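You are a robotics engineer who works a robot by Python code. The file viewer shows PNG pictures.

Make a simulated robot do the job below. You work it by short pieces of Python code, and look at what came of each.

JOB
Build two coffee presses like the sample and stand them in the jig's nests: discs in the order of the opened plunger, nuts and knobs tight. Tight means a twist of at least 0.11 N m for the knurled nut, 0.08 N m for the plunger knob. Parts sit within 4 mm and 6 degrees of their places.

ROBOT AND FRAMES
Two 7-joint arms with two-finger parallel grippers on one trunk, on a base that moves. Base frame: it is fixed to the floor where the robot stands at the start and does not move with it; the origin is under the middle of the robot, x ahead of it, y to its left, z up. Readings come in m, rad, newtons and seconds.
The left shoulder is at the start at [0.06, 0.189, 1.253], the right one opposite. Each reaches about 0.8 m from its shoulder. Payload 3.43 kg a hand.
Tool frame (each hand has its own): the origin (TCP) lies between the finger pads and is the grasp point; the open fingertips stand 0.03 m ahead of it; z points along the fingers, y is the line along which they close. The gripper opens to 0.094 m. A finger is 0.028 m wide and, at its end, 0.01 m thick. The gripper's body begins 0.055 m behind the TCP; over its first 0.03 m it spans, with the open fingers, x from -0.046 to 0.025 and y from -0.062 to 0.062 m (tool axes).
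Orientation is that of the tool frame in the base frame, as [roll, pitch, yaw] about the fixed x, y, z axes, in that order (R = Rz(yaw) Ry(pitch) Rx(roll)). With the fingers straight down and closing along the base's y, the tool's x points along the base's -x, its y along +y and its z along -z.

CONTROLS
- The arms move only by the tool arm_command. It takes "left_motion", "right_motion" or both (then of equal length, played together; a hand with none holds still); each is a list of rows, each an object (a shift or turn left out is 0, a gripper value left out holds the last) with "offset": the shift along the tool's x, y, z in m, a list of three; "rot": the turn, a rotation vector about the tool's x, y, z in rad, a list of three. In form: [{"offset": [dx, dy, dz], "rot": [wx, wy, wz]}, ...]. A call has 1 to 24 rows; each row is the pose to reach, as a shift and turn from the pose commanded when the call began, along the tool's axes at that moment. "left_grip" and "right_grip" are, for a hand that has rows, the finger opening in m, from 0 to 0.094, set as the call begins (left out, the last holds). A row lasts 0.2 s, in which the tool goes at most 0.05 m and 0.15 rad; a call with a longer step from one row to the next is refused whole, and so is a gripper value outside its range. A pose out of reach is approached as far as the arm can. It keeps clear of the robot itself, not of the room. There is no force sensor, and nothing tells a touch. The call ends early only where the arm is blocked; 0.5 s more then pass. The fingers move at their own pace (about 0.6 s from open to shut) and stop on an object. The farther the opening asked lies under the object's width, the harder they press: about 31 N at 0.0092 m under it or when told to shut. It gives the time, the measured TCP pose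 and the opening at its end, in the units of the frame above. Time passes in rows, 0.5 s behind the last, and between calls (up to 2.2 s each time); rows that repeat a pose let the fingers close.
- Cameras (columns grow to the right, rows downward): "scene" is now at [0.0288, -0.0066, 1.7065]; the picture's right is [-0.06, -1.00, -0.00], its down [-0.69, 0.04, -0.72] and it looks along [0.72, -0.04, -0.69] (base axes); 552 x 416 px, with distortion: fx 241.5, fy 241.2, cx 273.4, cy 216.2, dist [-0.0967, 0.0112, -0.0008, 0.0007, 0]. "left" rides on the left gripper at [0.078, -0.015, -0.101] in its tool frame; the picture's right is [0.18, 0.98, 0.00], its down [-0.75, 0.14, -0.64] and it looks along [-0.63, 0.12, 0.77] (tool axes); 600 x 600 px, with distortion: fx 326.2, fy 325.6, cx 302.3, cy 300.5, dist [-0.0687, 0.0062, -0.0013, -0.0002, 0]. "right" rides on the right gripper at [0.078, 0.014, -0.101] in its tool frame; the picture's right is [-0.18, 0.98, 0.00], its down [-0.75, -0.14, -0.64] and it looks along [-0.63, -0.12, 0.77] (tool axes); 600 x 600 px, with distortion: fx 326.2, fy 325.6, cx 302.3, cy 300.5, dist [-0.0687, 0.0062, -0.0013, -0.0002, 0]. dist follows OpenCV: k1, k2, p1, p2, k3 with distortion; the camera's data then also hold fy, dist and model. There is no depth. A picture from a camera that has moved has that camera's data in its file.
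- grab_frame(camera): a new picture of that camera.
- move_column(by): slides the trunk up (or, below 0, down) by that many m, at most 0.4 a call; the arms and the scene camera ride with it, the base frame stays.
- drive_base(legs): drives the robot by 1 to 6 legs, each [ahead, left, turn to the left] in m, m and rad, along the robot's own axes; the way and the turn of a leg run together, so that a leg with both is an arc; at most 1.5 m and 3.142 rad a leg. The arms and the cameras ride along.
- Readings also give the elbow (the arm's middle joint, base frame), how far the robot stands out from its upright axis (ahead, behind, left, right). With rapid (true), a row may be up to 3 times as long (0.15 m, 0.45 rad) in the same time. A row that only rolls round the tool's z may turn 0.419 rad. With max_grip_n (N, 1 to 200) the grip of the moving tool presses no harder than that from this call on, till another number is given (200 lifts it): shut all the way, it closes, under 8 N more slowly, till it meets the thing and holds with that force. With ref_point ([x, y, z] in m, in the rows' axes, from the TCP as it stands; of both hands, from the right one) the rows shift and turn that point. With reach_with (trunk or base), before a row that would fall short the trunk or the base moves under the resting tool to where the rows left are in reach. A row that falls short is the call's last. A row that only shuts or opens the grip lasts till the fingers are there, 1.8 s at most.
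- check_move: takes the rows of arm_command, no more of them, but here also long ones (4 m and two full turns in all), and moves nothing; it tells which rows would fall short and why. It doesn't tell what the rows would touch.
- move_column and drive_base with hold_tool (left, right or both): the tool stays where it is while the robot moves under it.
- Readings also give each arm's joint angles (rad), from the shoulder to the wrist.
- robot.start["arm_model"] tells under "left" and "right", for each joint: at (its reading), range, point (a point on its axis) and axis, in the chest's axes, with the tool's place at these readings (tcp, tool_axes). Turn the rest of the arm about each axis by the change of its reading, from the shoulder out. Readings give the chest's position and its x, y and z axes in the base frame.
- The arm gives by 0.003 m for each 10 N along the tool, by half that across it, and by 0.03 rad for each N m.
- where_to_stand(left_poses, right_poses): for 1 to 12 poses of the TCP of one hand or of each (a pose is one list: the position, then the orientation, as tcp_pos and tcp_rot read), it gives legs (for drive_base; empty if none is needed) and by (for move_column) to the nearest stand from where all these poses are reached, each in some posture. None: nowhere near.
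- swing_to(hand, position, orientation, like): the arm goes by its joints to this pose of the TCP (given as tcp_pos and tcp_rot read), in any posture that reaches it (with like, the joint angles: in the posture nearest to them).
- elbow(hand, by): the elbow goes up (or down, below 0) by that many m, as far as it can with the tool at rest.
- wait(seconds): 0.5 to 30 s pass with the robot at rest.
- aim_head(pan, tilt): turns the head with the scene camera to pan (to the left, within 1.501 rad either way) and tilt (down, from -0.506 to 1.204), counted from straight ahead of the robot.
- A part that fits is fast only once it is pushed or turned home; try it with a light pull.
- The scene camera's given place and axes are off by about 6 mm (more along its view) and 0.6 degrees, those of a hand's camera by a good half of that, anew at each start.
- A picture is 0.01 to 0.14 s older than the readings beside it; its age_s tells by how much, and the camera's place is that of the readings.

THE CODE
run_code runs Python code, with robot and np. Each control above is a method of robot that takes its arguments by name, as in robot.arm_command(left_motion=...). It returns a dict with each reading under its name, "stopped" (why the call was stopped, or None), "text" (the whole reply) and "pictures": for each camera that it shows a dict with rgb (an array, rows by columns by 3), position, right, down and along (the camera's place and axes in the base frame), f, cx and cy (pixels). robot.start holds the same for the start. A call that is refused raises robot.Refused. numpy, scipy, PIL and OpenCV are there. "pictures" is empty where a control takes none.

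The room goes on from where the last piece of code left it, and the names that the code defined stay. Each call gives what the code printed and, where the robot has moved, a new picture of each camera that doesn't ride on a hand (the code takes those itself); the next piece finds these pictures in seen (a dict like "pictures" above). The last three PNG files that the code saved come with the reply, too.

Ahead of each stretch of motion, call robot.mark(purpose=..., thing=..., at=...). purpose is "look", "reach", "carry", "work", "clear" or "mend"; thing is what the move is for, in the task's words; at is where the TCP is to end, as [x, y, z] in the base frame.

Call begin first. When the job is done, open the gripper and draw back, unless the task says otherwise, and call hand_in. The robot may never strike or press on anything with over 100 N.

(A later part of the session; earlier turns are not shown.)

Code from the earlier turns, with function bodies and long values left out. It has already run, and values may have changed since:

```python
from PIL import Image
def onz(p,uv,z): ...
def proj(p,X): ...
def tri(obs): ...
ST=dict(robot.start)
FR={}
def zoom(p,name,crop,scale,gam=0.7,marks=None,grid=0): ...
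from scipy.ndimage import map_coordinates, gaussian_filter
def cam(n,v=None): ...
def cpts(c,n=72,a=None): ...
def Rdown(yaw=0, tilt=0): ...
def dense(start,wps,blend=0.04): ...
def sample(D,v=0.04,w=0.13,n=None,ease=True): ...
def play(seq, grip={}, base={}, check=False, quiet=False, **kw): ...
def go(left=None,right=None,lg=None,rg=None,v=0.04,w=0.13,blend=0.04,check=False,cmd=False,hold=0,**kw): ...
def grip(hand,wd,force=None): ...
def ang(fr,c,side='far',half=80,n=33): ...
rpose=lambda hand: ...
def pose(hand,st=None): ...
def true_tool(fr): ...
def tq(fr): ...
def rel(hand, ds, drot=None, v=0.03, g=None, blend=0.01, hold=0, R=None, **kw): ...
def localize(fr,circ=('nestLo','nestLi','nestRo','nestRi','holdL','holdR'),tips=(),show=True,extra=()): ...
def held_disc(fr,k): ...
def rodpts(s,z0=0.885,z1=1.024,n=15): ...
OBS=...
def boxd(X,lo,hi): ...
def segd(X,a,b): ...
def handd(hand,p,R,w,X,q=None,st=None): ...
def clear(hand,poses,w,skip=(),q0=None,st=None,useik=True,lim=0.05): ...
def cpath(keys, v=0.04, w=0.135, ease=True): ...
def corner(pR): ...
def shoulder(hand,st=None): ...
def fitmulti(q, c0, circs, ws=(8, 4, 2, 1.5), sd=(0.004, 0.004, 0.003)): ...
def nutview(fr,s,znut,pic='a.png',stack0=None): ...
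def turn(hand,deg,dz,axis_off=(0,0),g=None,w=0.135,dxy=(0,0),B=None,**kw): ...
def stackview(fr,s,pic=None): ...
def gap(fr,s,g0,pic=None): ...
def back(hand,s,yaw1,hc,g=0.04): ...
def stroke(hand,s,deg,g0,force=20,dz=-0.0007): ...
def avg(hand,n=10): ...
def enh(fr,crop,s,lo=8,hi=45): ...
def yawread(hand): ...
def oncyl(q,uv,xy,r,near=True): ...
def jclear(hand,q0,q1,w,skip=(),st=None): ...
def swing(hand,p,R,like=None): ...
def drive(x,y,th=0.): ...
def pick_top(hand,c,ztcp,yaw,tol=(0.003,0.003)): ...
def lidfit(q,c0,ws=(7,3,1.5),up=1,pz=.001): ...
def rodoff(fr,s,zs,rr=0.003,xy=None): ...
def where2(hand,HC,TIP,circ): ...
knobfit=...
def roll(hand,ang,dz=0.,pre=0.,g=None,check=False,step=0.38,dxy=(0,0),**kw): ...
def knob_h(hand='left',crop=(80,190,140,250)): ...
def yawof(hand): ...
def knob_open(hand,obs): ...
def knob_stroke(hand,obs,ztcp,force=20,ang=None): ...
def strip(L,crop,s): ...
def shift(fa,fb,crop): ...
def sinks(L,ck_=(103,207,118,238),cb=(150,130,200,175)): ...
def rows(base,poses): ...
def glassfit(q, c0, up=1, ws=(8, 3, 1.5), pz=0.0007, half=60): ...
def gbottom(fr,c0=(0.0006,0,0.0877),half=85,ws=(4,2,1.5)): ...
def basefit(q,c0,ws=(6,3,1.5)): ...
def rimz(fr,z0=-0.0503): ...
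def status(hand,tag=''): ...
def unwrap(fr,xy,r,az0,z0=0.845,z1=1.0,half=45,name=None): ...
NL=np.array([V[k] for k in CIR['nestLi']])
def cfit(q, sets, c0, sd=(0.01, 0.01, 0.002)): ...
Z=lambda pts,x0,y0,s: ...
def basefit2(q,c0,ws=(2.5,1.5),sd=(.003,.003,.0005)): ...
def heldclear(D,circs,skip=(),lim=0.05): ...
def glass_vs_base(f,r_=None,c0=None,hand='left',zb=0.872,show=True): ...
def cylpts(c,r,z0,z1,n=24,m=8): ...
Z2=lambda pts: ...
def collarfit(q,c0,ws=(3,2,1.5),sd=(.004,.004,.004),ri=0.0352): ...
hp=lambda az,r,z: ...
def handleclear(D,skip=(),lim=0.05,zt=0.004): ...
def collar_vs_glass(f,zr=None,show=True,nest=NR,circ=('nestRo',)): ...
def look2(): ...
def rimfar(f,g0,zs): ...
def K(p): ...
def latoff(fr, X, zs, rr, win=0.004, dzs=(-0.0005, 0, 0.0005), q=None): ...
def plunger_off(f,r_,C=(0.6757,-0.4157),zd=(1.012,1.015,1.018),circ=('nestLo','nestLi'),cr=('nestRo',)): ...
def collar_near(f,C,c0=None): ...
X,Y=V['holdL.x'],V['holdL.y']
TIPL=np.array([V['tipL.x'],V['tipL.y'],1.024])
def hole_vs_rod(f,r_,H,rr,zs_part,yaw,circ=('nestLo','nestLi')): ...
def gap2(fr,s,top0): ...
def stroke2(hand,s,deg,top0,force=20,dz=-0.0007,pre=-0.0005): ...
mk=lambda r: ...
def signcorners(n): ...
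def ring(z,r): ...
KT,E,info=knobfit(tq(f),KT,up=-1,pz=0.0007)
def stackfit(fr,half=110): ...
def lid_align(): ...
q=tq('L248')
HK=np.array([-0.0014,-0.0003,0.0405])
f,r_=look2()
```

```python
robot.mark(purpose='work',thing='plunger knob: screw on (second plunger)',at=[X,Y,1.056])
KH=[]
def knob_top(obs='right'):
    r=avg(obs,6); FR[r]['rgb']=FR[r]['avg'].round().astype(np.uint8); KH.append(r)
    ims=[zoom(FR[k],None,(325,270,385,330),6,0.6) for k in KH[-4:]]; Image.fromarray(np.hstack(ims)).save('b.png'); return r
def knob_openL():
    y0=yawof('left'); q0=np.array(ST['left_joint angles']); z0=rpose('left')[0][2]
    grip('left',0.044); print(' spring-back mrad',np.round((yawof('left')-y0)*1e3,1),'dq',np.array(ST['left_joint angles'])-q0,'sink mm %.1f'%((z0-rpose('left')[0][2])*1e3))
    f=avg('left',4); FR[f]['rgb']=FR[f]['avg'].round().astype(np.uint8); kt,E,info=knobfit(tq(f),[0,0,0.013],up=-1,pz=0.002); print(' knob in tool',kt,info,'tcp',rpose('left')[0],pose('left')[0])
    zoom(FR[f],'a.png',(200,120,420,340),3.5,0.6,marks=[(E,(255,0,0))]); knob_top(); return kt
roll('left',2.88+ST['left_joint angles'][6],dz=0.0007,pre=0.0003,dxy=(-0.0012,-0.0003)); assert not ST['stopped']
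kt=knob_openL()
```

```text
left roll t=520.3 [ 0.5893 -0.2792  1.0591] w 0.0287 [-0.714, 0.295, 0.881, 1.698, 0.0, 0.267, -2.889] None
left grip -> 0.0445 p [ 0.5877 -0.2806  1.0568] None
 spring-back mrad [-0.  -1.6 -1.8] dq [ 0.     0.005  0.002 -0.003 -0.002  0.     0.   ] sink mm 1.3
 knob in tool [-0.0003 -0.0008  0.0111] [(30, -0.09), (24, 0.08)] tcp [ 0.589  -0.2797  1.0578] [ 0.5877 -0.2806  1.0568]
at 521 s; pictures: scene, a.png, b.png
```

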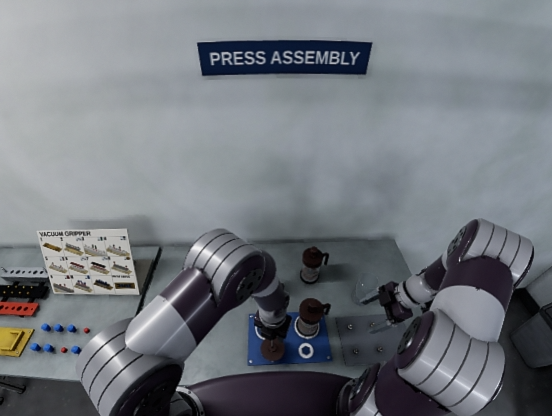

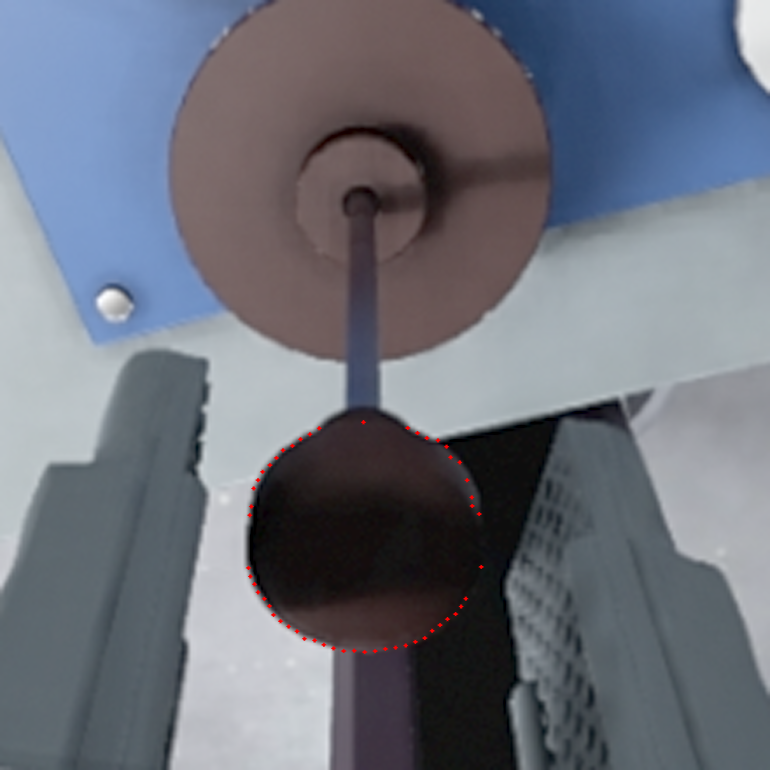

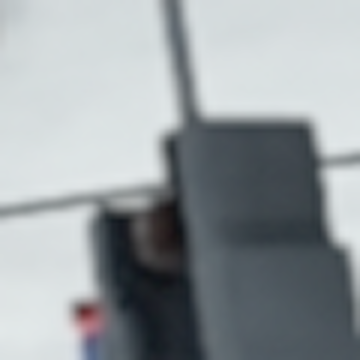

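```python
def knob_strokeL(kt,force=20,ang=None,want=0.0125):
    q7=ST['left_joint angles'][6]
    roll('left',-(2.88-q7),dz=float(np.clip(kt[2]-want,-0.003,0.002)),dxy=np.clip(0.7*kt[:2],-.002,.002),step=0.41); assert not ST['stopped']
    r=avg('right',6); FR[r]['rgb']=FR[r]['avg'].round().astype(np.uint8); KS.append(r)
    grip('left',0.0,force=force); assert 0.026<ST['left_gripper_width']<0.031
    roll('left',ang or 2.88+ST['left_joint angles'][6],dz=0.0009,pre=0.001); assert not ST['stopped']
    kt=knob_openL()
    Image.fromarray(np.hstack([zoom(FR[k],None,(325,270,385,330),6,0.6) for k in KS[-4:]])).save('b.png')
    return kt
KS=[]
kt=knob_strokeL(kt)
kt=knob_strokeL(kt)
```

```text
left roll t=524.3 [ 0.5875 -0.2788  1.0599] w 0.0445 [-0.712, 0.318, 0.838, 1.737, 0.003, 0.248, 2.875] None
left grip -> 0.0287 p [ 0.5878 -0.2785  1.0598] None
left roll t=529.3 [ 0.5875 -0.2781  1.0587] w 0.0287 [-0.712, 0.314, 0.853, 1.719, -0.003, 0.257, -2.878] None
left grip -> 0.0445 p [ 0.587  -0.2781  1.0566] None
 spring-back mrad [-2.  -2.5 -2.7] dq [ 0.003  0.     0.006  0.002  0.026 -0.009 -0.031] sink mm 0.1
 knob in tool [0.0013 0.0001 0.0111] [(26, 0.03), (23, -0.07)] tcp [ 0.5882 -0.2787  1.0586] [ 0.587  -0.2781  1.0566]
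left roll t=534.0 [ 0.5875 -0.2794  1.0587] w 0.0445 [-0.716, 0.307, 0.862, 1.716, -0.016, 0.253, 2.925] None
left grip -> 0.0281 p [ 0.5872 -0.2792  1.0578] None
left roll t=539.0 [ 0.5874 -0.278   1.0577] w 0.0281 [-0.71, 0.33, 0.833, 1.735, 0.003, 0.241, -2.892] None
left grip -> 0.0444 p [ 0.5872 -0.2798  1.0565] None
 spring-back mrad [10.   6.5  9. ] dq [ 0.     0.003 -0.002 -0.002 -0.001  0.002  0.01 ] sink mm 0.1
 knob in tool [ 0.0006 -0.0002  0.011 ] [(28, -0.07), (24, 0.07)] tcp [ 0.5883 -0.2788  1.0576] [ 0.5872 -0.2798  1.0565]
at 540 s; pictures: scene, a.png, b.png
```

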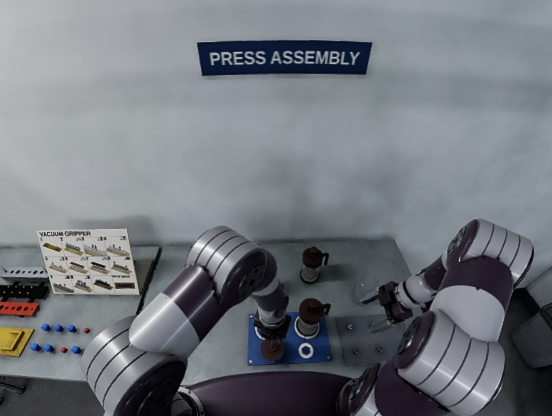

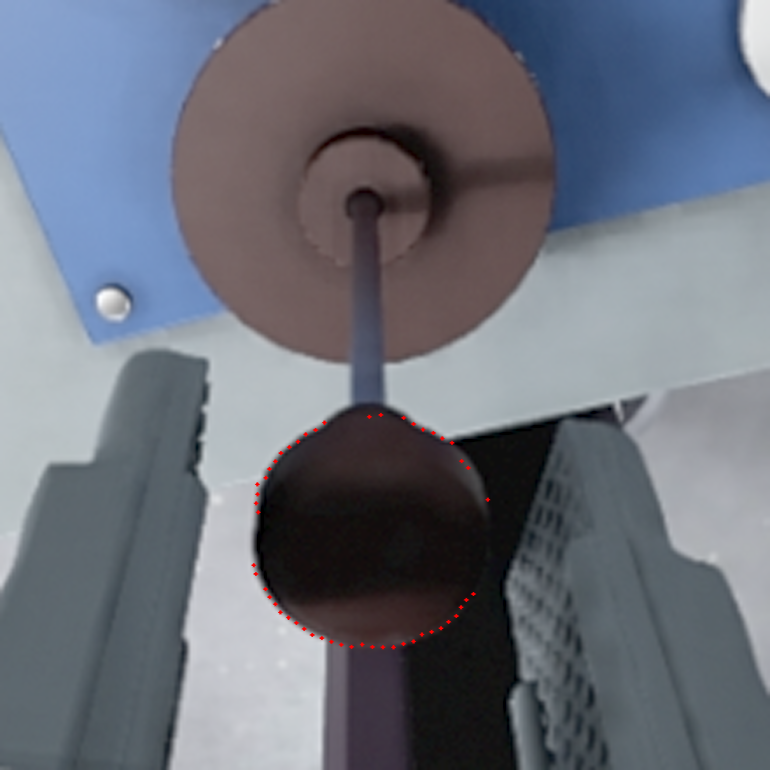

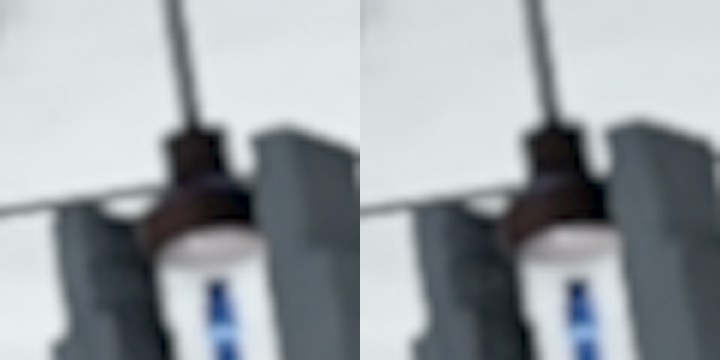

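```python
def ksink(L):
    for a,b in zip(L[:-1],L[1:]):
        k1=shift(a,b,(349,286,364,297)); bg=shift(a,b,(335,205,375,235)); print(a,b,'stem px',np.round(k1,2),'lid px',np.round(bg,2),'sink mm %.2f'%(-(k1[1]-bg[1])*1.33))
ksink(KS)
for r in KH: print(r,FR[r]['st']['time'])
Image.fromarray(np.hstack([zoom(FR[k],None,(335,275,380,325),12,0.6) for k in KS])).save('b.png')
```

```text
R258 R261 stem px [-0.   -0.28] lid px [0. 0.] sink mm 0.37
R257 521.0
R260 530.1
R263 539.5
at 540 s; pictures: b.png
```

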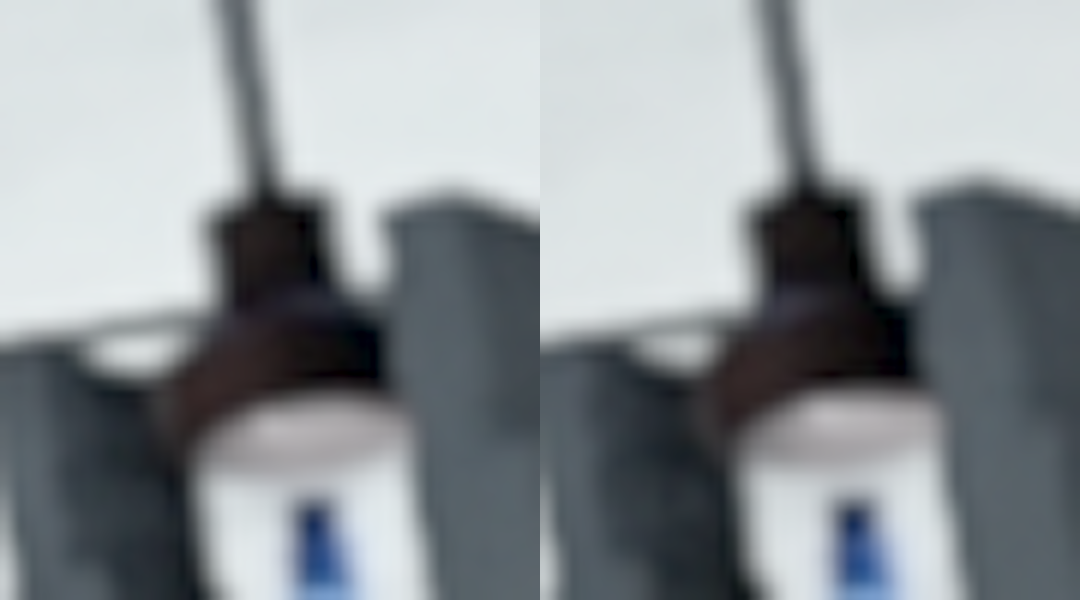

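```python
sinks(['L117','L118','L119','L120','L121'])
q=cam('L119'); print('mm/px',1/np.linalg.norm(proj(q,[0.5865,-0.3995,1.02])-proj(q,[0.5865,-0.3995,1.021])))
q=cam('R258'); print('mm/px',1/np.linalg.norm(proj(q,[X,Y,1.02])-proj(q,[X,Y,1.021])))
for crop in((349,286,364,297),(352,305,368,317),(349,290,364,316)): print(shift('R258','R261',crop))
for fr in ('L256','L259','L262'):
    if fr in FR:
        q=tq(fr); kt_=knobfit(q,[0,0,0.011],up=-1,pz=0.002)[0]; ld=lidfit(q,[0,0,0.146],up=-1,pz=0.003); print(fr,kt_,ld[0],ld[2],ld[0][2]-kt_[2])
```

```text
L117 L118 knob px [ 0.4  -0.79] background px [ 0.04 -0.02]
L118 L119 knob px [ 0.12 -0.78] background px [ 0. -0.]
L119 L120 knob px [ 0.04 -0.86] background px [0. 0.]
L120 L121 knob px [ 0.22 -0.64] background px [0. 0.]
mm/px 1.1646299462266256
mm/px 1.403036697334081
[-0.0019 -0.2787]
[ 0.0937 -0.2744]
[-0.0537 -0.5819]
L256 [-0.0002 -0.0008  0.011 ] [-0.0031 -0.0008  0.1464] [(32, -0.06), (33, 0.1), (31, 0.28)] 0.1354283308509445
L259 [0.0013 0.0001 0.011 ] [-0.002  -0.0008  0.1459] [(32, -0.06), (33, 0.04), (27, 0.44)] 0.1348726576252312
L262 [ 0.0006 -0.0001  0.0109] [-0.0029 -0.0002  0.1452] [(31, 0.01), (33, 0.08), (28, 0.24)] 0.13423999089695507
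at 540 s; pictures: none, as the robot has not moved
```

```python
for fr,kz,lz in (('L179',0.007,0.138),('L177',0.046,0.177)):
    q=tq(fr); kt_=knobfit(q,[0,0,kz] if fr=='L179' else [0.002,-0.001,kz],up=-1,pz=0.002); ld=lidfit(q,[-0.001,0,lz],up=-1,pz=0.003); print(fr,kt_[0],kt_[2],ld[0],ld[2],ld[0][2]-kt_[0][2])
def stemz(fr,XY,z0,zs=0.004):
    # height of the stem's lower edge, seen from the side, beside the rod
    q=cam(fr); g=FR[fr]['avg'].mean(2); zz=np.arange(z0-zs,z0+zs,0.0001); out=[]
    for a_ in (-42,-32,32,42):
        aa=ang(q,[*XY,z0,0.0072],'near',0,1)+a_
        pr=np.array([map_coordinates(g,proj(q,cpts([XY[0],XY[1],z,0.0072],a=aa))[::-1,None],order=3)[0] for z in zz])
        out.append(zz[np.argmin(np.gradient(gaussian_filter(pr,3)))])
    return np.round(out,4)
for fr in KS: localize(fr,circ=('nestLo','nestLi'),show=False); print(fr,stemz(fr,(X,Y),1.019))
```

```text
L179 [-0.0001  0.0004  0.0069] [(19, -0.03), (28, 0.08)] [-0.0014 -0.0004  0.1375] [(33, 0.04), (21, 0.06), (25, 0.08)] 0.13055907809702824
L177 [ 0.0024 -0.0012  0.0448] [(26, 0.1), (26, 0.05)] [-0.0004 -0.0018  0.1772] [(18, 0.07), (24, -0.1), (28, 0.21)] 0.13238653580099752
R258 [1.0186 1.0188 1.0187 1.0187]
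R261 [1.0179 1.0179 1.018  1.018 ]
at 540 s; pictures: none, as the robot has not moved
```

```python
def kreport():
    for fr in KS[-2:]: localize(fr,circ=('nestLo','nestLi'),show=False); print(fr,stemz(fr,(X,Y),1.017))
    fr=[n for n in FR if n[0]=='L'][-1]; q=tq(fr); kt_=knobfit(q,[0,0,0.011],up=-1,pz=0.002)[0]; ld=lidfit(q,[-0.002,0,kt_[2]+0.133],up=-1,pz=0.003); print(fr,'knob-lid %.4f'%(ld[0][2]-kt_[2]))
kt=knob_strokeL(kt,want=0.0118); kreport()
```

```text
left roll t=542.9 [ 0.5891 -0.2783  1.0577] w 0.0444 [-0.707, 0.361, 0.784, 1.765, 0.009, 0.236, 2.871] None
left grip -> 0.0285 p [ 0.588  -0.2786  1.0564] None
left roll t=548.0 [ 0.5878 -0.2791  1.0567] w 0.0285 [-0.712, 0.361, 0.792, 1.756, -0.009, 0.234, -2.871] None
left grip -> 0.0446 p [ 0.5874 -0.2795  1.0544] None
 spring-back mrad [1.  0.1 1.4] dq [ 0.005  0.     0.002  0.002  0.028 -0.009 -0.031] sink mm 0.8
 knob in tool [-0.0001  0.0003  0.011 ] [(27, 0.02), (27, -0.0)] tcp [ 0.5879 -0.2791  1.0559] [ 0.5874 -0.2795  1.0544]
R261 [1.0179 1.0179 1.018  1.018 ]
R264 [1.0172 1.0173 1.0171 1.017 ]
L265 knob-lid 0.1328
at 549 s; pictures: scene, a.png, b.png
```

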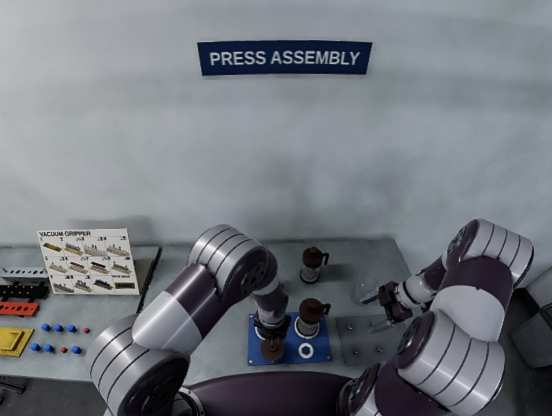

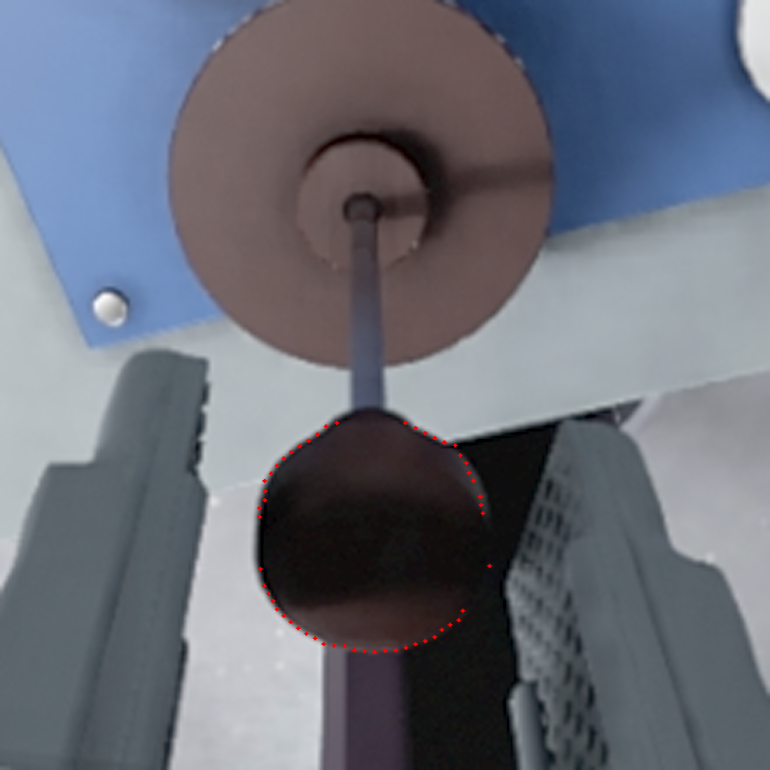

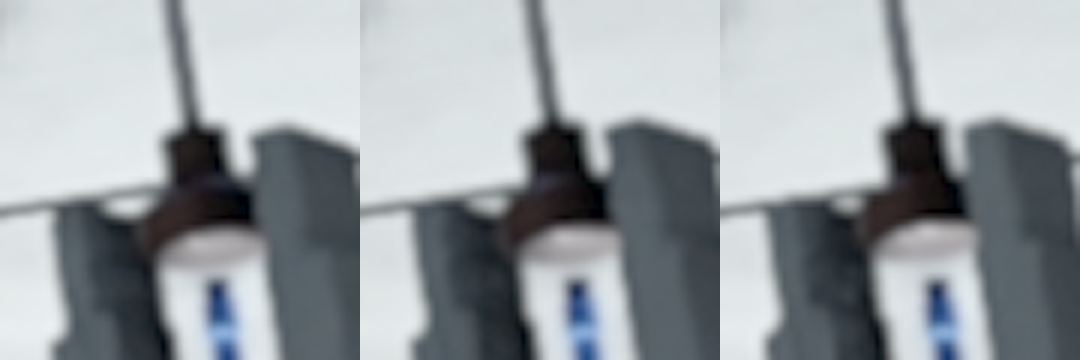

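```python
kt=knob_strokeL(kt,want=0.0115,ang=5.66); kreport()
```

```text
left roll t=552.1 [ 0.5899 -0.2798  1.0577] w 0.0446 [-0.712, 0.36, 0.78, 1.772, -0.002, 0.229, 2.913] None
left grip -> 0.0285 p [ 0.5877 -0.2806  1.0558] None
left roll t=556.9 [ 0.5883 -0.278   1.0537] w 0.0285 [-0.71, 0.377, 0.759, 1.782, 0.021, 0.222, -2.773] None
left grip -> 0.0437 p [ 0.5871 -0.2804  1.0543] None
 spring-back mrad [0.  0.3 0.9] dq [ 0.     0.    -0.002  0.     0.     0.003  0.001] sink mm -0.4
 knob in tool [ 0.0001 -0.0013  0.0107] [(22, -0.03), (21, 0.06)] tcp [ 0.5885 -0.2784  1.0541] [ 0.5871 -0.2804  1.0543]
R264 [1.0172 1.0173 1.0171 1.017 ]
R267 [1.0161 1.0163 1.0163 1.0162]
L268 knob-lid 0.1332
at 558 s; pictures: scene, a.png, b.png
```

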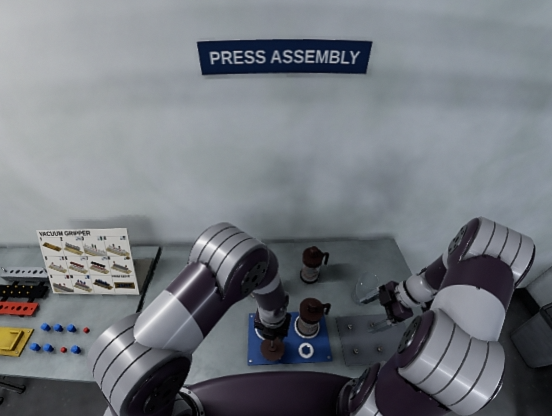

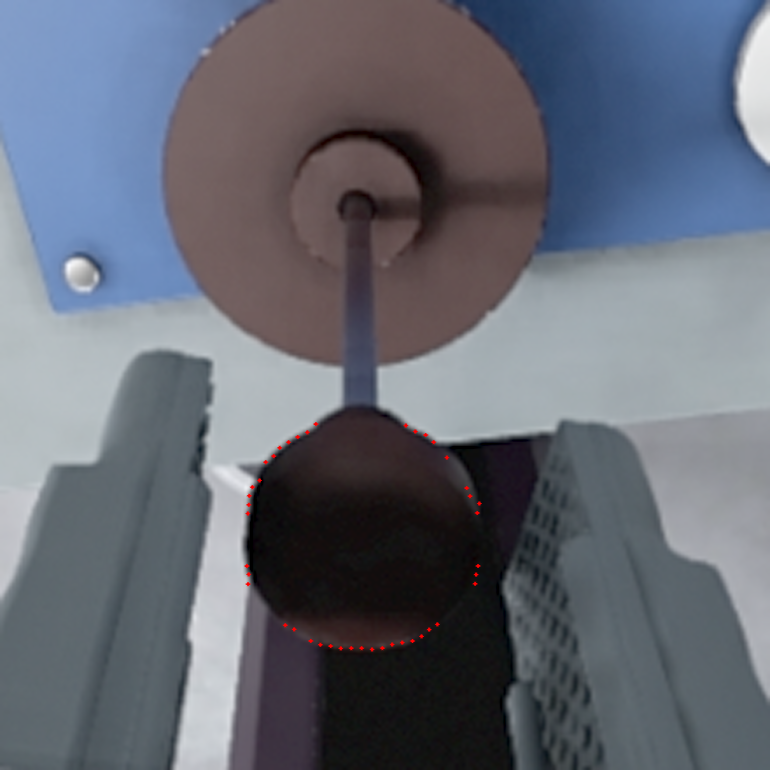

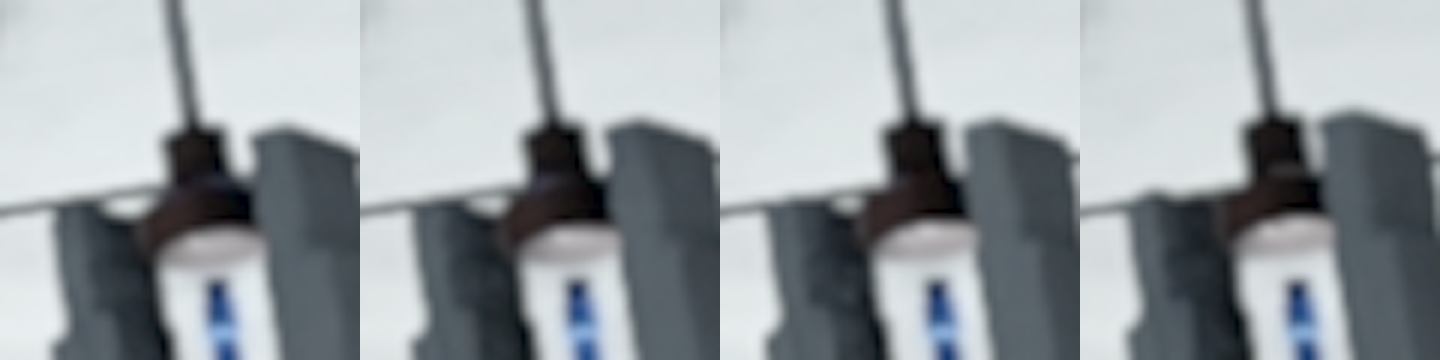

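```python
def knob_strokeL2(kt,back_,ang,force=20,want=0.0115):
    roll('left',-back_,dz=float(np.clip(kt[2]-want,-0.003,0.002)),dxy=np.clip(0.7*kt[:2],-.002,.002),step=0.41); assert not ST['stopped']
    r=avg('right',6); FR[r]['rgb']=FR[r]['avg'].round().astype(np.uint8); KS.append(r)
    grip('left',0.0,force=force); assert 0.026<ST['left_gripper_width']<0.031
    roll('left',ang,dz=0.0005,pre=0.001); assert not ST['stopped']
    kt=knob_openL()
    Image.fromarray(np.hstack([zoom(FR[k],None,(325,270,385,330),6,0.6) for k in KS[-4:]])).save('b.png')
    return kt
kt=knob_strokeL2(kt,4.7,4.3); kreport()
```

```text
left roll t=560.6 [ 0.5891 -0.2776  1.0547] w 0.0437 [-0.71, 0.377, 0.752, 1.791, -0.014, 0.218, 1.963] None
left grip -> 0.0285 p [ 0.5887 -0.2776  1.0561] None
left roll t=564.9 [ 0.5883 -0.2778  1.0537] w 0.0286 [-0.71, 0.386, 0.747, 1.792, 0.0, 0.213, -2.351] None
left grip -> 0.0444 p [ 0.5876 -0.2796  1.0525] None
 spring-back mrad [-8.  -9.7 -9. ] dq [ 0.     0.003 -0.002 -0.001  0.     0.003 -0.009] sink mm 0.3
 knob in tool [ 0.0003 -0.0009  0.009 ] [(15, 0.01), (17, 0.03)] tcp [ 0.5888 -0.2781  1.0534] [ 0.5876 -0.2796  1.0525]
R267 [1.0161 1.0163 1.0163 1.0162]
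R270 [1.0153 1.0155 1.0155 1.0154]
L271 knob-lid 0.1326
at 566 s; pictures: scene, a.png, b.png
```

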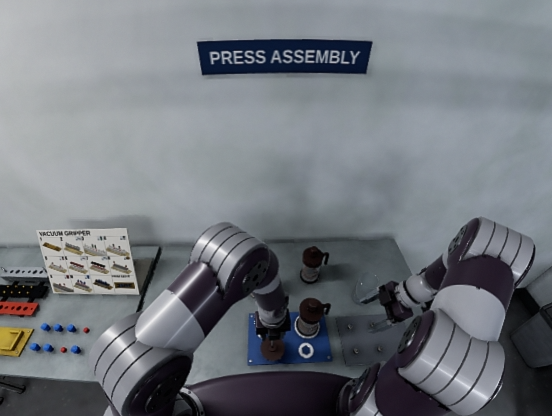

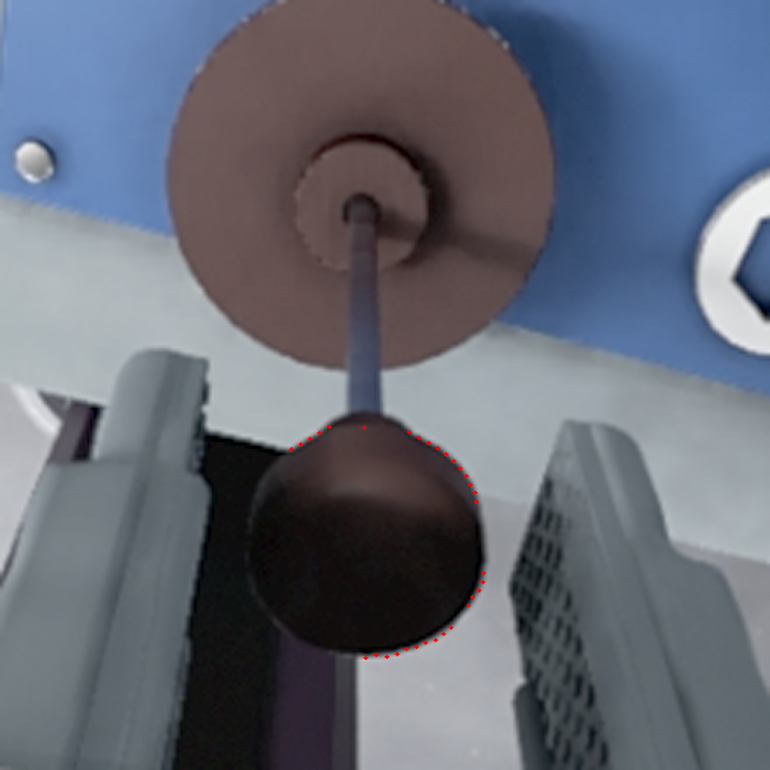

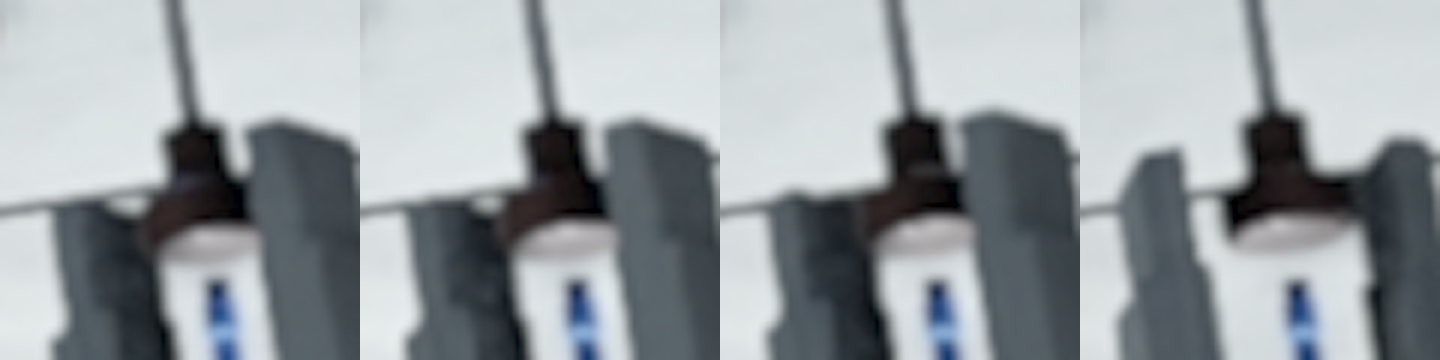

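```python
OBS['rodL']=np.vstack([cylpts((X,Y),0.003,0.9,1.02,n=6,m=20),cylpts((X,Y),0.0143,1.015,1.043,m=5)])
localize('L238',circ=('nestLo','nestLi'),show=False); q=cam('L238'); q['rgb']=FR['L238']['avg']
BL,E,info=basefit2(q,onz(q,Z([(739,424)],0,0,2)[0],0.864),ws=(4,2.5,1.5)); print('baseL',BL,info)
GR=np.array([0.7833,-0.6635])
pl=pose('left')[0]
wl=[([pl[0],pl[1],1.10],Rdown(-174)),([0.66,-0.08,1.08],Rdown(-135)),([BL[0],BL[1],0.955],Rdown(-120))]
wr=[([0.70,-0.62,1.11],Rdown(30,8)),([GR[0],GR[1],1.055],Rdown(-40))]
Dl=dense(pose('left'),wl,[0.02,0.06]); Dr=dense(pose('right'),wr,0.06); print(len(sample(Dl)),len(sample(Dr,w=0.14)))
ql=clear('left',sample(Dl),0.094,skip=('baseL',)); qr_=clear('right',sample(Dr),0.094)
clear('left',[(np.r_[BL[:2],0.887],Rdown(-120))],0.094,q0=ql,skip=('baseL',))
for yw in (-185,-190,-195): clear('left',[(np.r_[NL[:2],z],Rdown(yw)) for z in (1.0,0.95,0.92,0.895)],0.092,q0=[-0.5,0.8,0.5,1.6,0,0.2,-2.7])
for yw in (-25,-31,-37): clear('right',[(np.r_[NL[:2],z],Rdown(yw)) for z in (1.05,1.0,0.975,0.95)],0.094,q0=[-0.5,0.8,0.5,1.6,0,0.2,1.1])
r=go(left=wl,right=wr,blend=[0.02,0.06],w=0.14,check=True)
```

```text
baseL [ 0.7005 -0.0017  0.864 ] [(13, -0.01), (23, 0.05), (33, 0.16), (33, -0.13)]
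12 18
{'rodL': (0.022, 'finger', 2)} ik err 0.0000
 q min [-0.71  0.29  0.59  1.55  0.    0.15 -2.35] max [ 0.21  0.86  0.7   1.98  0.    0.3  -2.31] end [ 0.21  0.86  0.59  1.55  0.    0.15 -2.31]
{'glassR': (0.038, 'finger', 18)} ik err 0.0000
 q min [ 0.45  0.26  0.11  1.39 -0.    0.4  -2.67] max [0.74 1.   0.79 1.77 0.63 0.81 0.25] end [ 0.45  1.    0.11  1.39 -0.    0.63  0.25]
{} ik err 0.0000
 q min [ 0.21  1.08  0.59  1.37  0.    0.1  -2.31] max [ 0.21  1.08  0.59  1.37  0.    0.1  -2.31] end [ 0.21  1.08  0.59  1.37  0.    0.1  -2.31]
{'rodL': (0.027, 'wrist', 3), 'stackL': (0.043, 'finger', 3), 'opened': (0.011, 'cam', 3), 'pressR': (0.042, 'finger', 1), 'lidL': (0.035, 'finger', 2)} ik err 0.0000
 q min [-0.53  0.79  0.48  1.37  0.    0.16 -2.7 ] max [-0.53  1.12  0.49  1.61  0.    0.26 -2.7 ] end [-0.53  1.12  0.49  1.37  0.    0.16 -2.7 ]
{'rodL': (0.026, 'body', 3), 'stackL': (0.039, 'finger', 3), 'opened': (0.013, 'cam', 3), 'pressR': (0.041, 'finger', 1), 'lidL': (0.031, 'finger', 3)} ik err 0.0000
 q min [-0.53  0.79  0.48  1.37  0.    0.16 -2.79] max [-0.53  1.12  0.5   1.61  0.    0.26 -2.79] end [-0.53  1.12  0.49  1.37  0.    0.16 -2.79]
{'rodL': (0.023, 'body', 1), 'stackL': (0.035, 'finger', 3), 'opened': (0.017, 'cam', 3), 'pressR': (0.04, 'body', 3), 'lidL': (0.027, 'finger', 3)} ik err 0.0000
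 q min [-0.53  0.79  0.48  1.37  0.    0.16 -2.88] max [-0.53  1.12  0.5   1.61  0.    0.26 -2.88] end [-0.53  1.12  0.49  1.37  0.    0.16 -2.88]
{'rodL': (0.031, 'body', 3), 'stackL': (0.049, 'finger', 3), 'pressR': (0.032, 'body', 3), 'lidL': (0.024, 'finger', 3)} ik err 0.0000
 q min [-0.52  0.66  0.45  1.52 -0.    0.19  0.96] max [-0.52  0.95  0.48  1.7  -0.    0.34  0.96] end [-0.52  0.95  0.48  1.52 -0.    0.19  0.96]
{'rodL': (0.026, 'body', 3), 'stackL': (0.046, 'finger', 3), 'opened': (0.049, 'body', 3), 'pressR': (0.03, 'body', 3), 'lidL': (0.019, 'finger', 3)} ik err 0.0000
 q min [-0.52  0.66  0.45  1.52 -0.    0.19  1.06] max [-0.52  0.95  0.48  1.7  -0.    0.34  1.06] end [-0.52  0.95  0.48  1.52 -0.    0.19  1.06]
{'rodL': (0.019, 'body', 3), 'stackL': (0.044, 'finger', 3), 'opened': (0.046, 'body', 3), 'pressR': (0.029, 'body', 3), 'lidL': (0.015, 'finger', 3)} ik err 0.0000
 q min [-0.52  0.66  0.45  1.52 -0.    0.19  1.17] max [-0.52  0.95  0.48  1.7  -0.    0.34  1.17] end [-0.52  0.95  0.48  1.52 -0.    0.19  1.17]
check: 18 rows every row is in reach
at 566 s; pictures: scene
```

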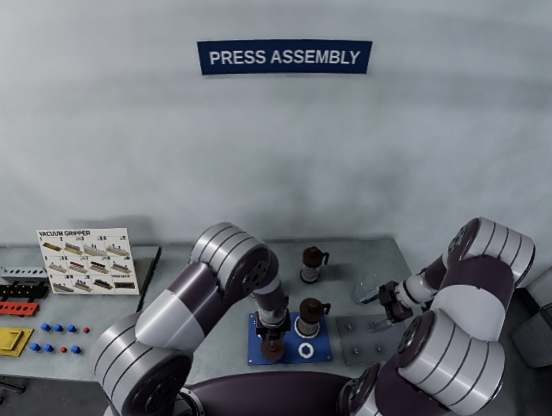

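```python
for yw in (-20,-26,-32,-38,35,42,48): 
    print(yw,end=' '); clear('left',[(np.r_[NL[:2],z],Rdown(yw)) for z in (1.0,0.97,0.95,0.93,0.91,0.895)],0.091,q0=[-0.5,0.8,0.5,1.6,0,0.2,0.5+np.radians(yw)],lim=0.035)
c,E,info=lidfit(cam('R239'),[0.842,-0.233,1.015],ws=(10,5,2),pz=0.01); print(c,info)
print(tri([(cam('R239'),Z2([(118,750)])[0]),(cam('S_c'),Z([(733,362)],160,280,8)[0])]))
```

```text
-20 {'rodL': (-0.007, 'cam', 4), 'stackL': (0.031, 'finger', 5), 'lidL': (0.023, 'finger', 5)} ik err 0.0000
 q min [-0.53  0.79  0.48  1.38  0.    0.16  0.18] max [-0.53  1.13  0.49  1.61  0.    0.26  0.18] end [-0.53  1.13  0.48  1.38  0.    0.16  0.18]
-26 {'rodL': (0.002, 'cam', 4), 'stackL': (0.026, 'finger', 5), 'pressR': (0.032, 'body', 5), 'lidL': (0.017, 'finger', 4)} ik err 0.0000
 q min [-0.53  0.79  0.48  1.38  0.    0.16  0.07] max [-0.53  1.13  0.49  1.61  0.    0.26  0.07] end [-0.53  1.13  0.48  1.38  0.    0.16  0.07]
-32 {'rodL': (0.01, 'cam', 3), 'stackL': (0.021, 'finger', 5), 'pressR': (0.03, 'body', 2), 'lidL': (0.011, 'finger', 4)} ik err 0.0000
 q min [-0.53  0.79  0.48  1.38  0.    0.16 -0.03] max [-0.53  1.13  0.49  1.61  0.    0.26 -0.03] end [-0.53  1.13  0.48  1.38  0.    0.16 -0.03]
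-38 {'rodL': (0.018, 'body', 2), 'stackL': (0.015, 'finger', 5), 'pressR': (0.029, 'body', 2), 'lidL': (0.005, 'finger', 5)} ik err 0.0000
 q min [-0.53  0.79  0.48  1.38  0.    0.16 -0.14] max [-0.53  1.13  0.49  1.61  0.    0.26 -0.14] end [-0.53  1.13  0.48  1.38  0.    0.16 -0.14]
35 {'rodL': (0.021, 'cam', 4), 'stackL': (0.032, 'finger', 5), 'lidL': (0.024, 'finger', 4)} ik err 0.0000
 q min [-0.53  0.79  0.48  1.38  0.    0.16  1.14] max [-0.53  1.13  0.49  1.61  0.    0.26  1.14] end [-0.53  1.13  0.48  1.38  0.    0.16  1.14]
42 {'rodL': (0.027, 'wrist', 5), 'stackL': (0.027, 'finger', 5), 'pressR': (0.031, 'cam', 5), 'lidL': (0.018, 'finger', 4)} ik err 0.0000
 q min [-0.53  0.79  0.48  1.38  0.    0.16  1.26] max [-0.53  1.13  0.49  1.61  0.    0.26  1.26] end [-0.53  1.13  0.48  1.38  0.    0.16  1.26]
48 {'rodL': (0.026, 'body', 2), 'stackL': (0.022, 'finger', 5), 'pressR': (0.022, 'cam', 5), 'lidL': (0.012, 'finger', 4)} ik err 0.0000
 q min [-0.53  0.79  0.48  1.38  0.    0.16  1.36] max [-0.53  1.13  0.49  1.61  0.    0.26  1.36] end [-0.53  1.13  0.48  1.38  0.    0.16  1.36]
[ 0.8676 -0.2196  0.993 ] [(8, -0.53), (26, -0.01), (15, 0.14)]
(array([ 0.849 , -0.2282,  1.0346]), [array([-0.8, -0.3]), array([-0.2,  0.1])])
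at 566 s; pictures: none, as the robot has not moved
```

```python
robot.mark(purpose='reach',thing='second base (left hand) and second glass (right hand)',at=[BL[0],BL[1],0.887])
wr=[([0.70,-0.62,1.11],Rdown(35,8)),([GR[0],GR[1],1.055],Rdown(-35))]
n=len(sample(dense(pose('right'),wr,0.06),w=0.14))
Sl=sample(dense(pose('left'),wl,[0.02,0.06]),n=n); Sr=sample(dense(pose('right'),wr,0.06),w=0.14)
play({'left':Sl,'right':Sr},{'left':0.094,'right':0.094})
f,r_=look2()
q=cam(f); q['rgb']=FR[f]['avg']; BL2,E,info=basefit2(q,BL,ws=(4,2.5,1.5)); print('baseL',BL2,info,true_tool(f)[0])
zoom(FR[f],'a.png',(0,0,600,420),2,0.7,marks=[(E,(255,0,0)),proj(q,cpts([0.845,-0.231,0.85,0.038],36))],grid=50)
q=cam(r_); q['rgb']=FR[r_]['avg']; G2,E,info=glassfit(q,[*GR,0.988]); print('glass',G2,info,true_tool(r_)[0])
zoom(FR[r_],'b.png',(100,50,500,400),3,0.7,marks=[(E,(255,0,0)),proj(q,cpts([*G2,.038],36))])
```

```text
left t=569.4 p [ 0.7011 -0.0002  0.9556] err mm [0.5 1.5 0.6] rot mrad [-7.  4.  5.] w 0.0938 q [0.218, 0.745, 0.787, 1.408, 0.031, 0.204, -2.34]
right t=569.4 p [ 0.7826 -0.6654  1.0553] err mm [-0.7 -1.9  0.3] rot mrad [ 6. -2. -0.] w 0.0936 q [0.459, 0.888, 0.333, 1.262, 0.01, 0.658, 0.141]
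["left joints allow a turn about the tool's z of: [0.698, -5.236]", "right joints allow a turn about the tool's z of: [2.793, -3.142]"]
L273 R274
baseL [ 0.6997 -0.0005  0.864 ] [(33, -0.33), (33, 0.48), (33, 0.01), (22, -1.08)] [ 0.7011 -0.0002  0.9556]
glass [ 0.7839 -0.6624  0.9865] [(33, -0.04), (19, 0.07), (28, -0.03)] [ 0.7826 -0.6654  1.0553]
at 569 s; pictures: scene, a.png, b.png
```

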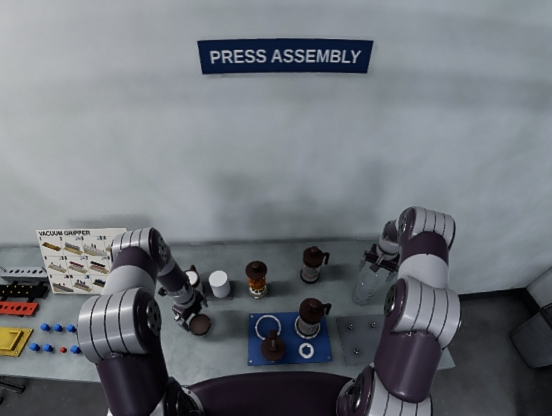

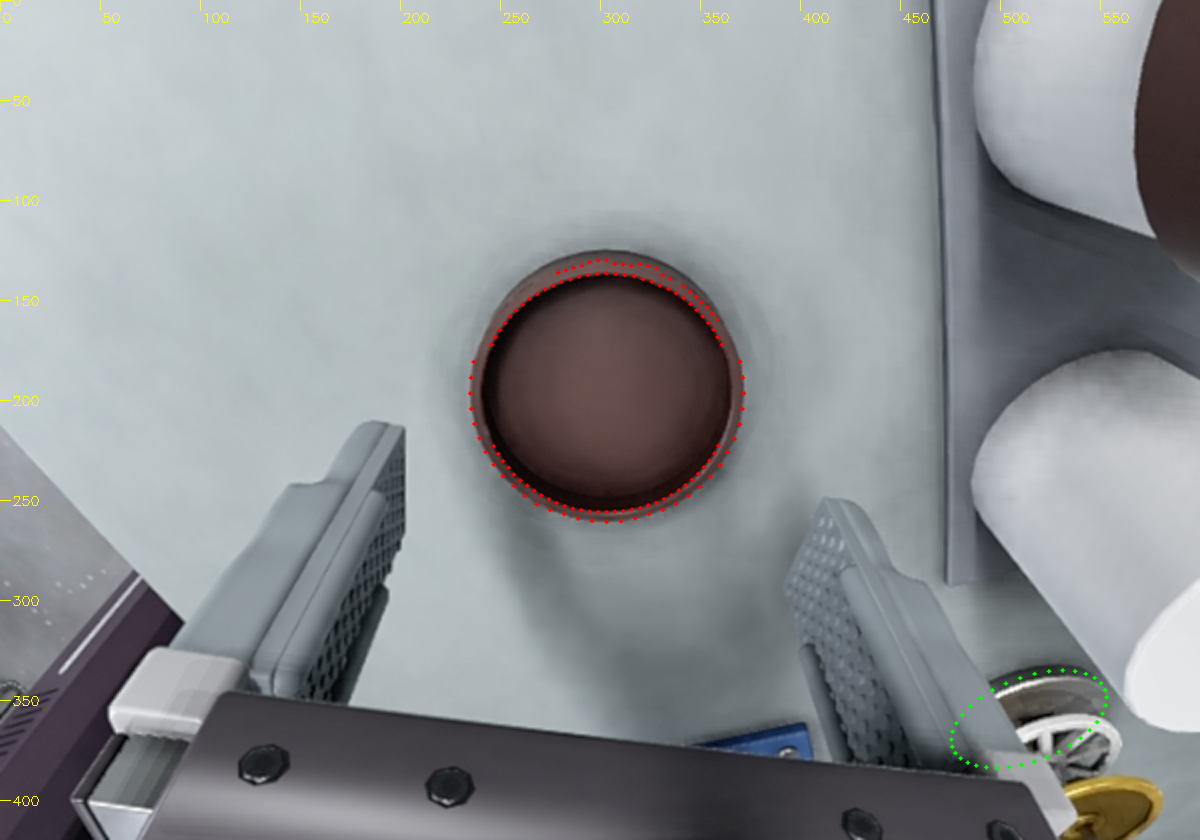

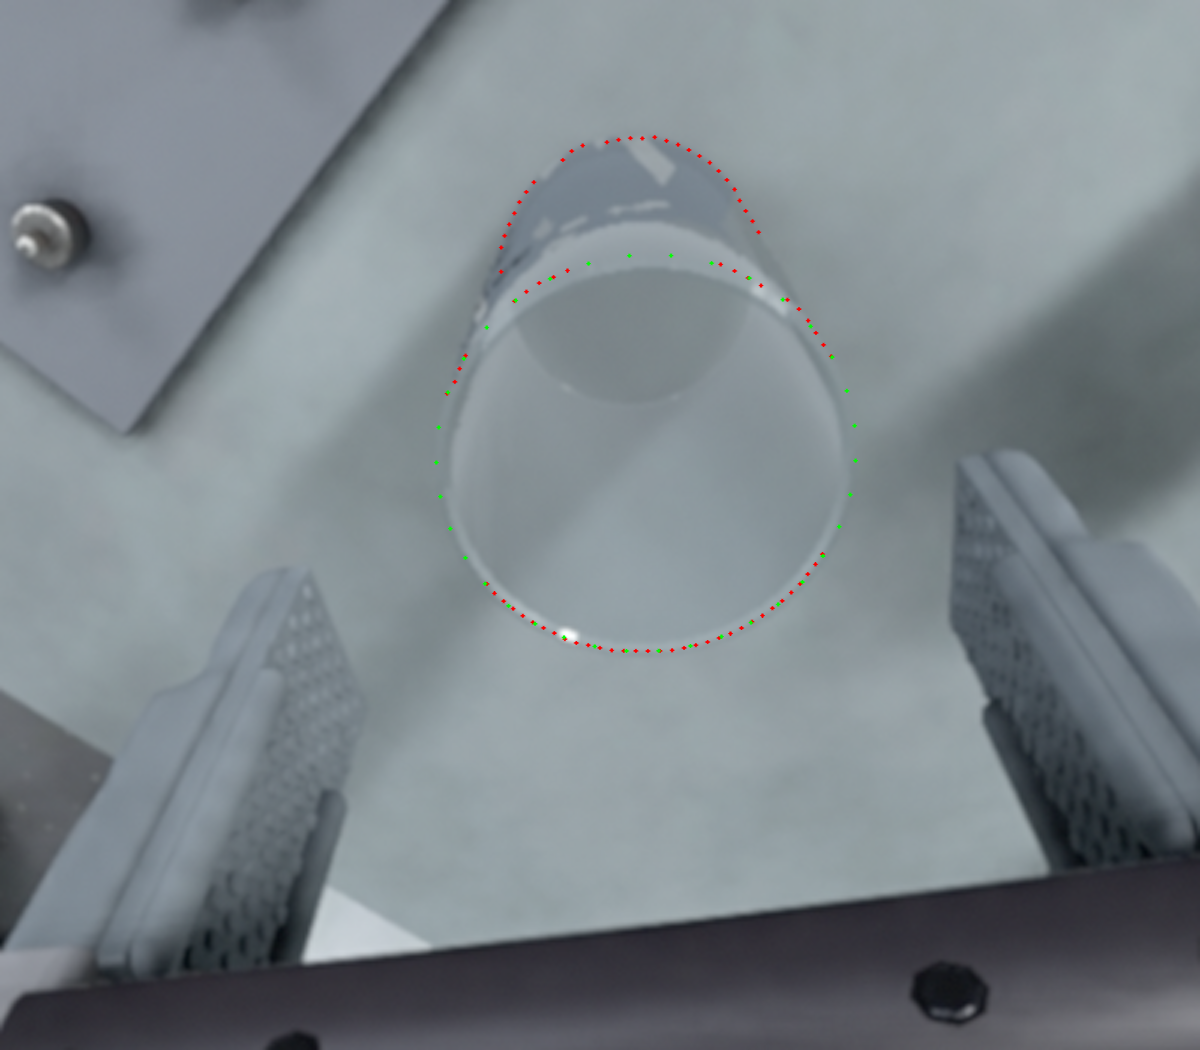

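```python
pl=pose('left')[0]; pr=pose('right')[0]
go(left=[([BL2[0],BL2[1],0.915],Rdown(-120)),([BL2[0],BL2[1],0.8868],Rdown(-120))],right=[([G2[0],G2[1],1.02],Rdown(-35)),([G2[0],G2[1],0.941],Rdown(-35))],v=0.025,blend=0.01)
f,r_=look2()
q=tq(f); q['rgb']=FR[f]['avg']; BT,E,info=basefit2(q,[0,0,0.0228],ws=(5,2.5,1.5),sd=(.003,.003,.002)); print('base top in tool',BT,info); a=zoom(q,None,(170,110,440,380),3,0.6,marks=[(E,(255,0,0))])
gb,E,info=gbottom(r_,(0,0,0.0915),ws=(6,3,1.5)); print('glass bottom in tool',gb,info); b=zoom(FR[r_],None,(170,110,440,380),3,0.6,marks=[(E,(255,0,0))])
Image.fromarray(np.hstack([a,b])).save('a.png')
```

```text
left t=571.1 p [ 0.6991 -0.0001  0.8851] err mm [-0.6  0.4 -1.7] rot mrad [ 3. -5.  2.] w 0.0938 q [0.216, 0.983, 0.782, 1.239, -0.005, 0.129, -2.304]
right t=571.1 p [ 0.787  -0.6613  0.9384] err mm [ 3.1  1.1 -2.6] rot mrad [-1. -1.  2.] w 0.0936 q [0.445, 1.204, 0.339, 1.049, -0.003, 0.546, 0.166]
["left joints allow a turn about the tool's z of: [0.698, -5.236]", "right joints allow a turn about the tool's z of: [2.793, -3.142]"]
L275 R276
base top in tool [-0.0006  0.0001  0.0218] [(33, -0.38), (29, 0.25), (33, -0.29), (19, 0.26)]
glass bottom in tool [ 0.0017 -0.0017  0.0915] [(28, 0.02)]
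at 571 s; pictures: scene, a.png
```

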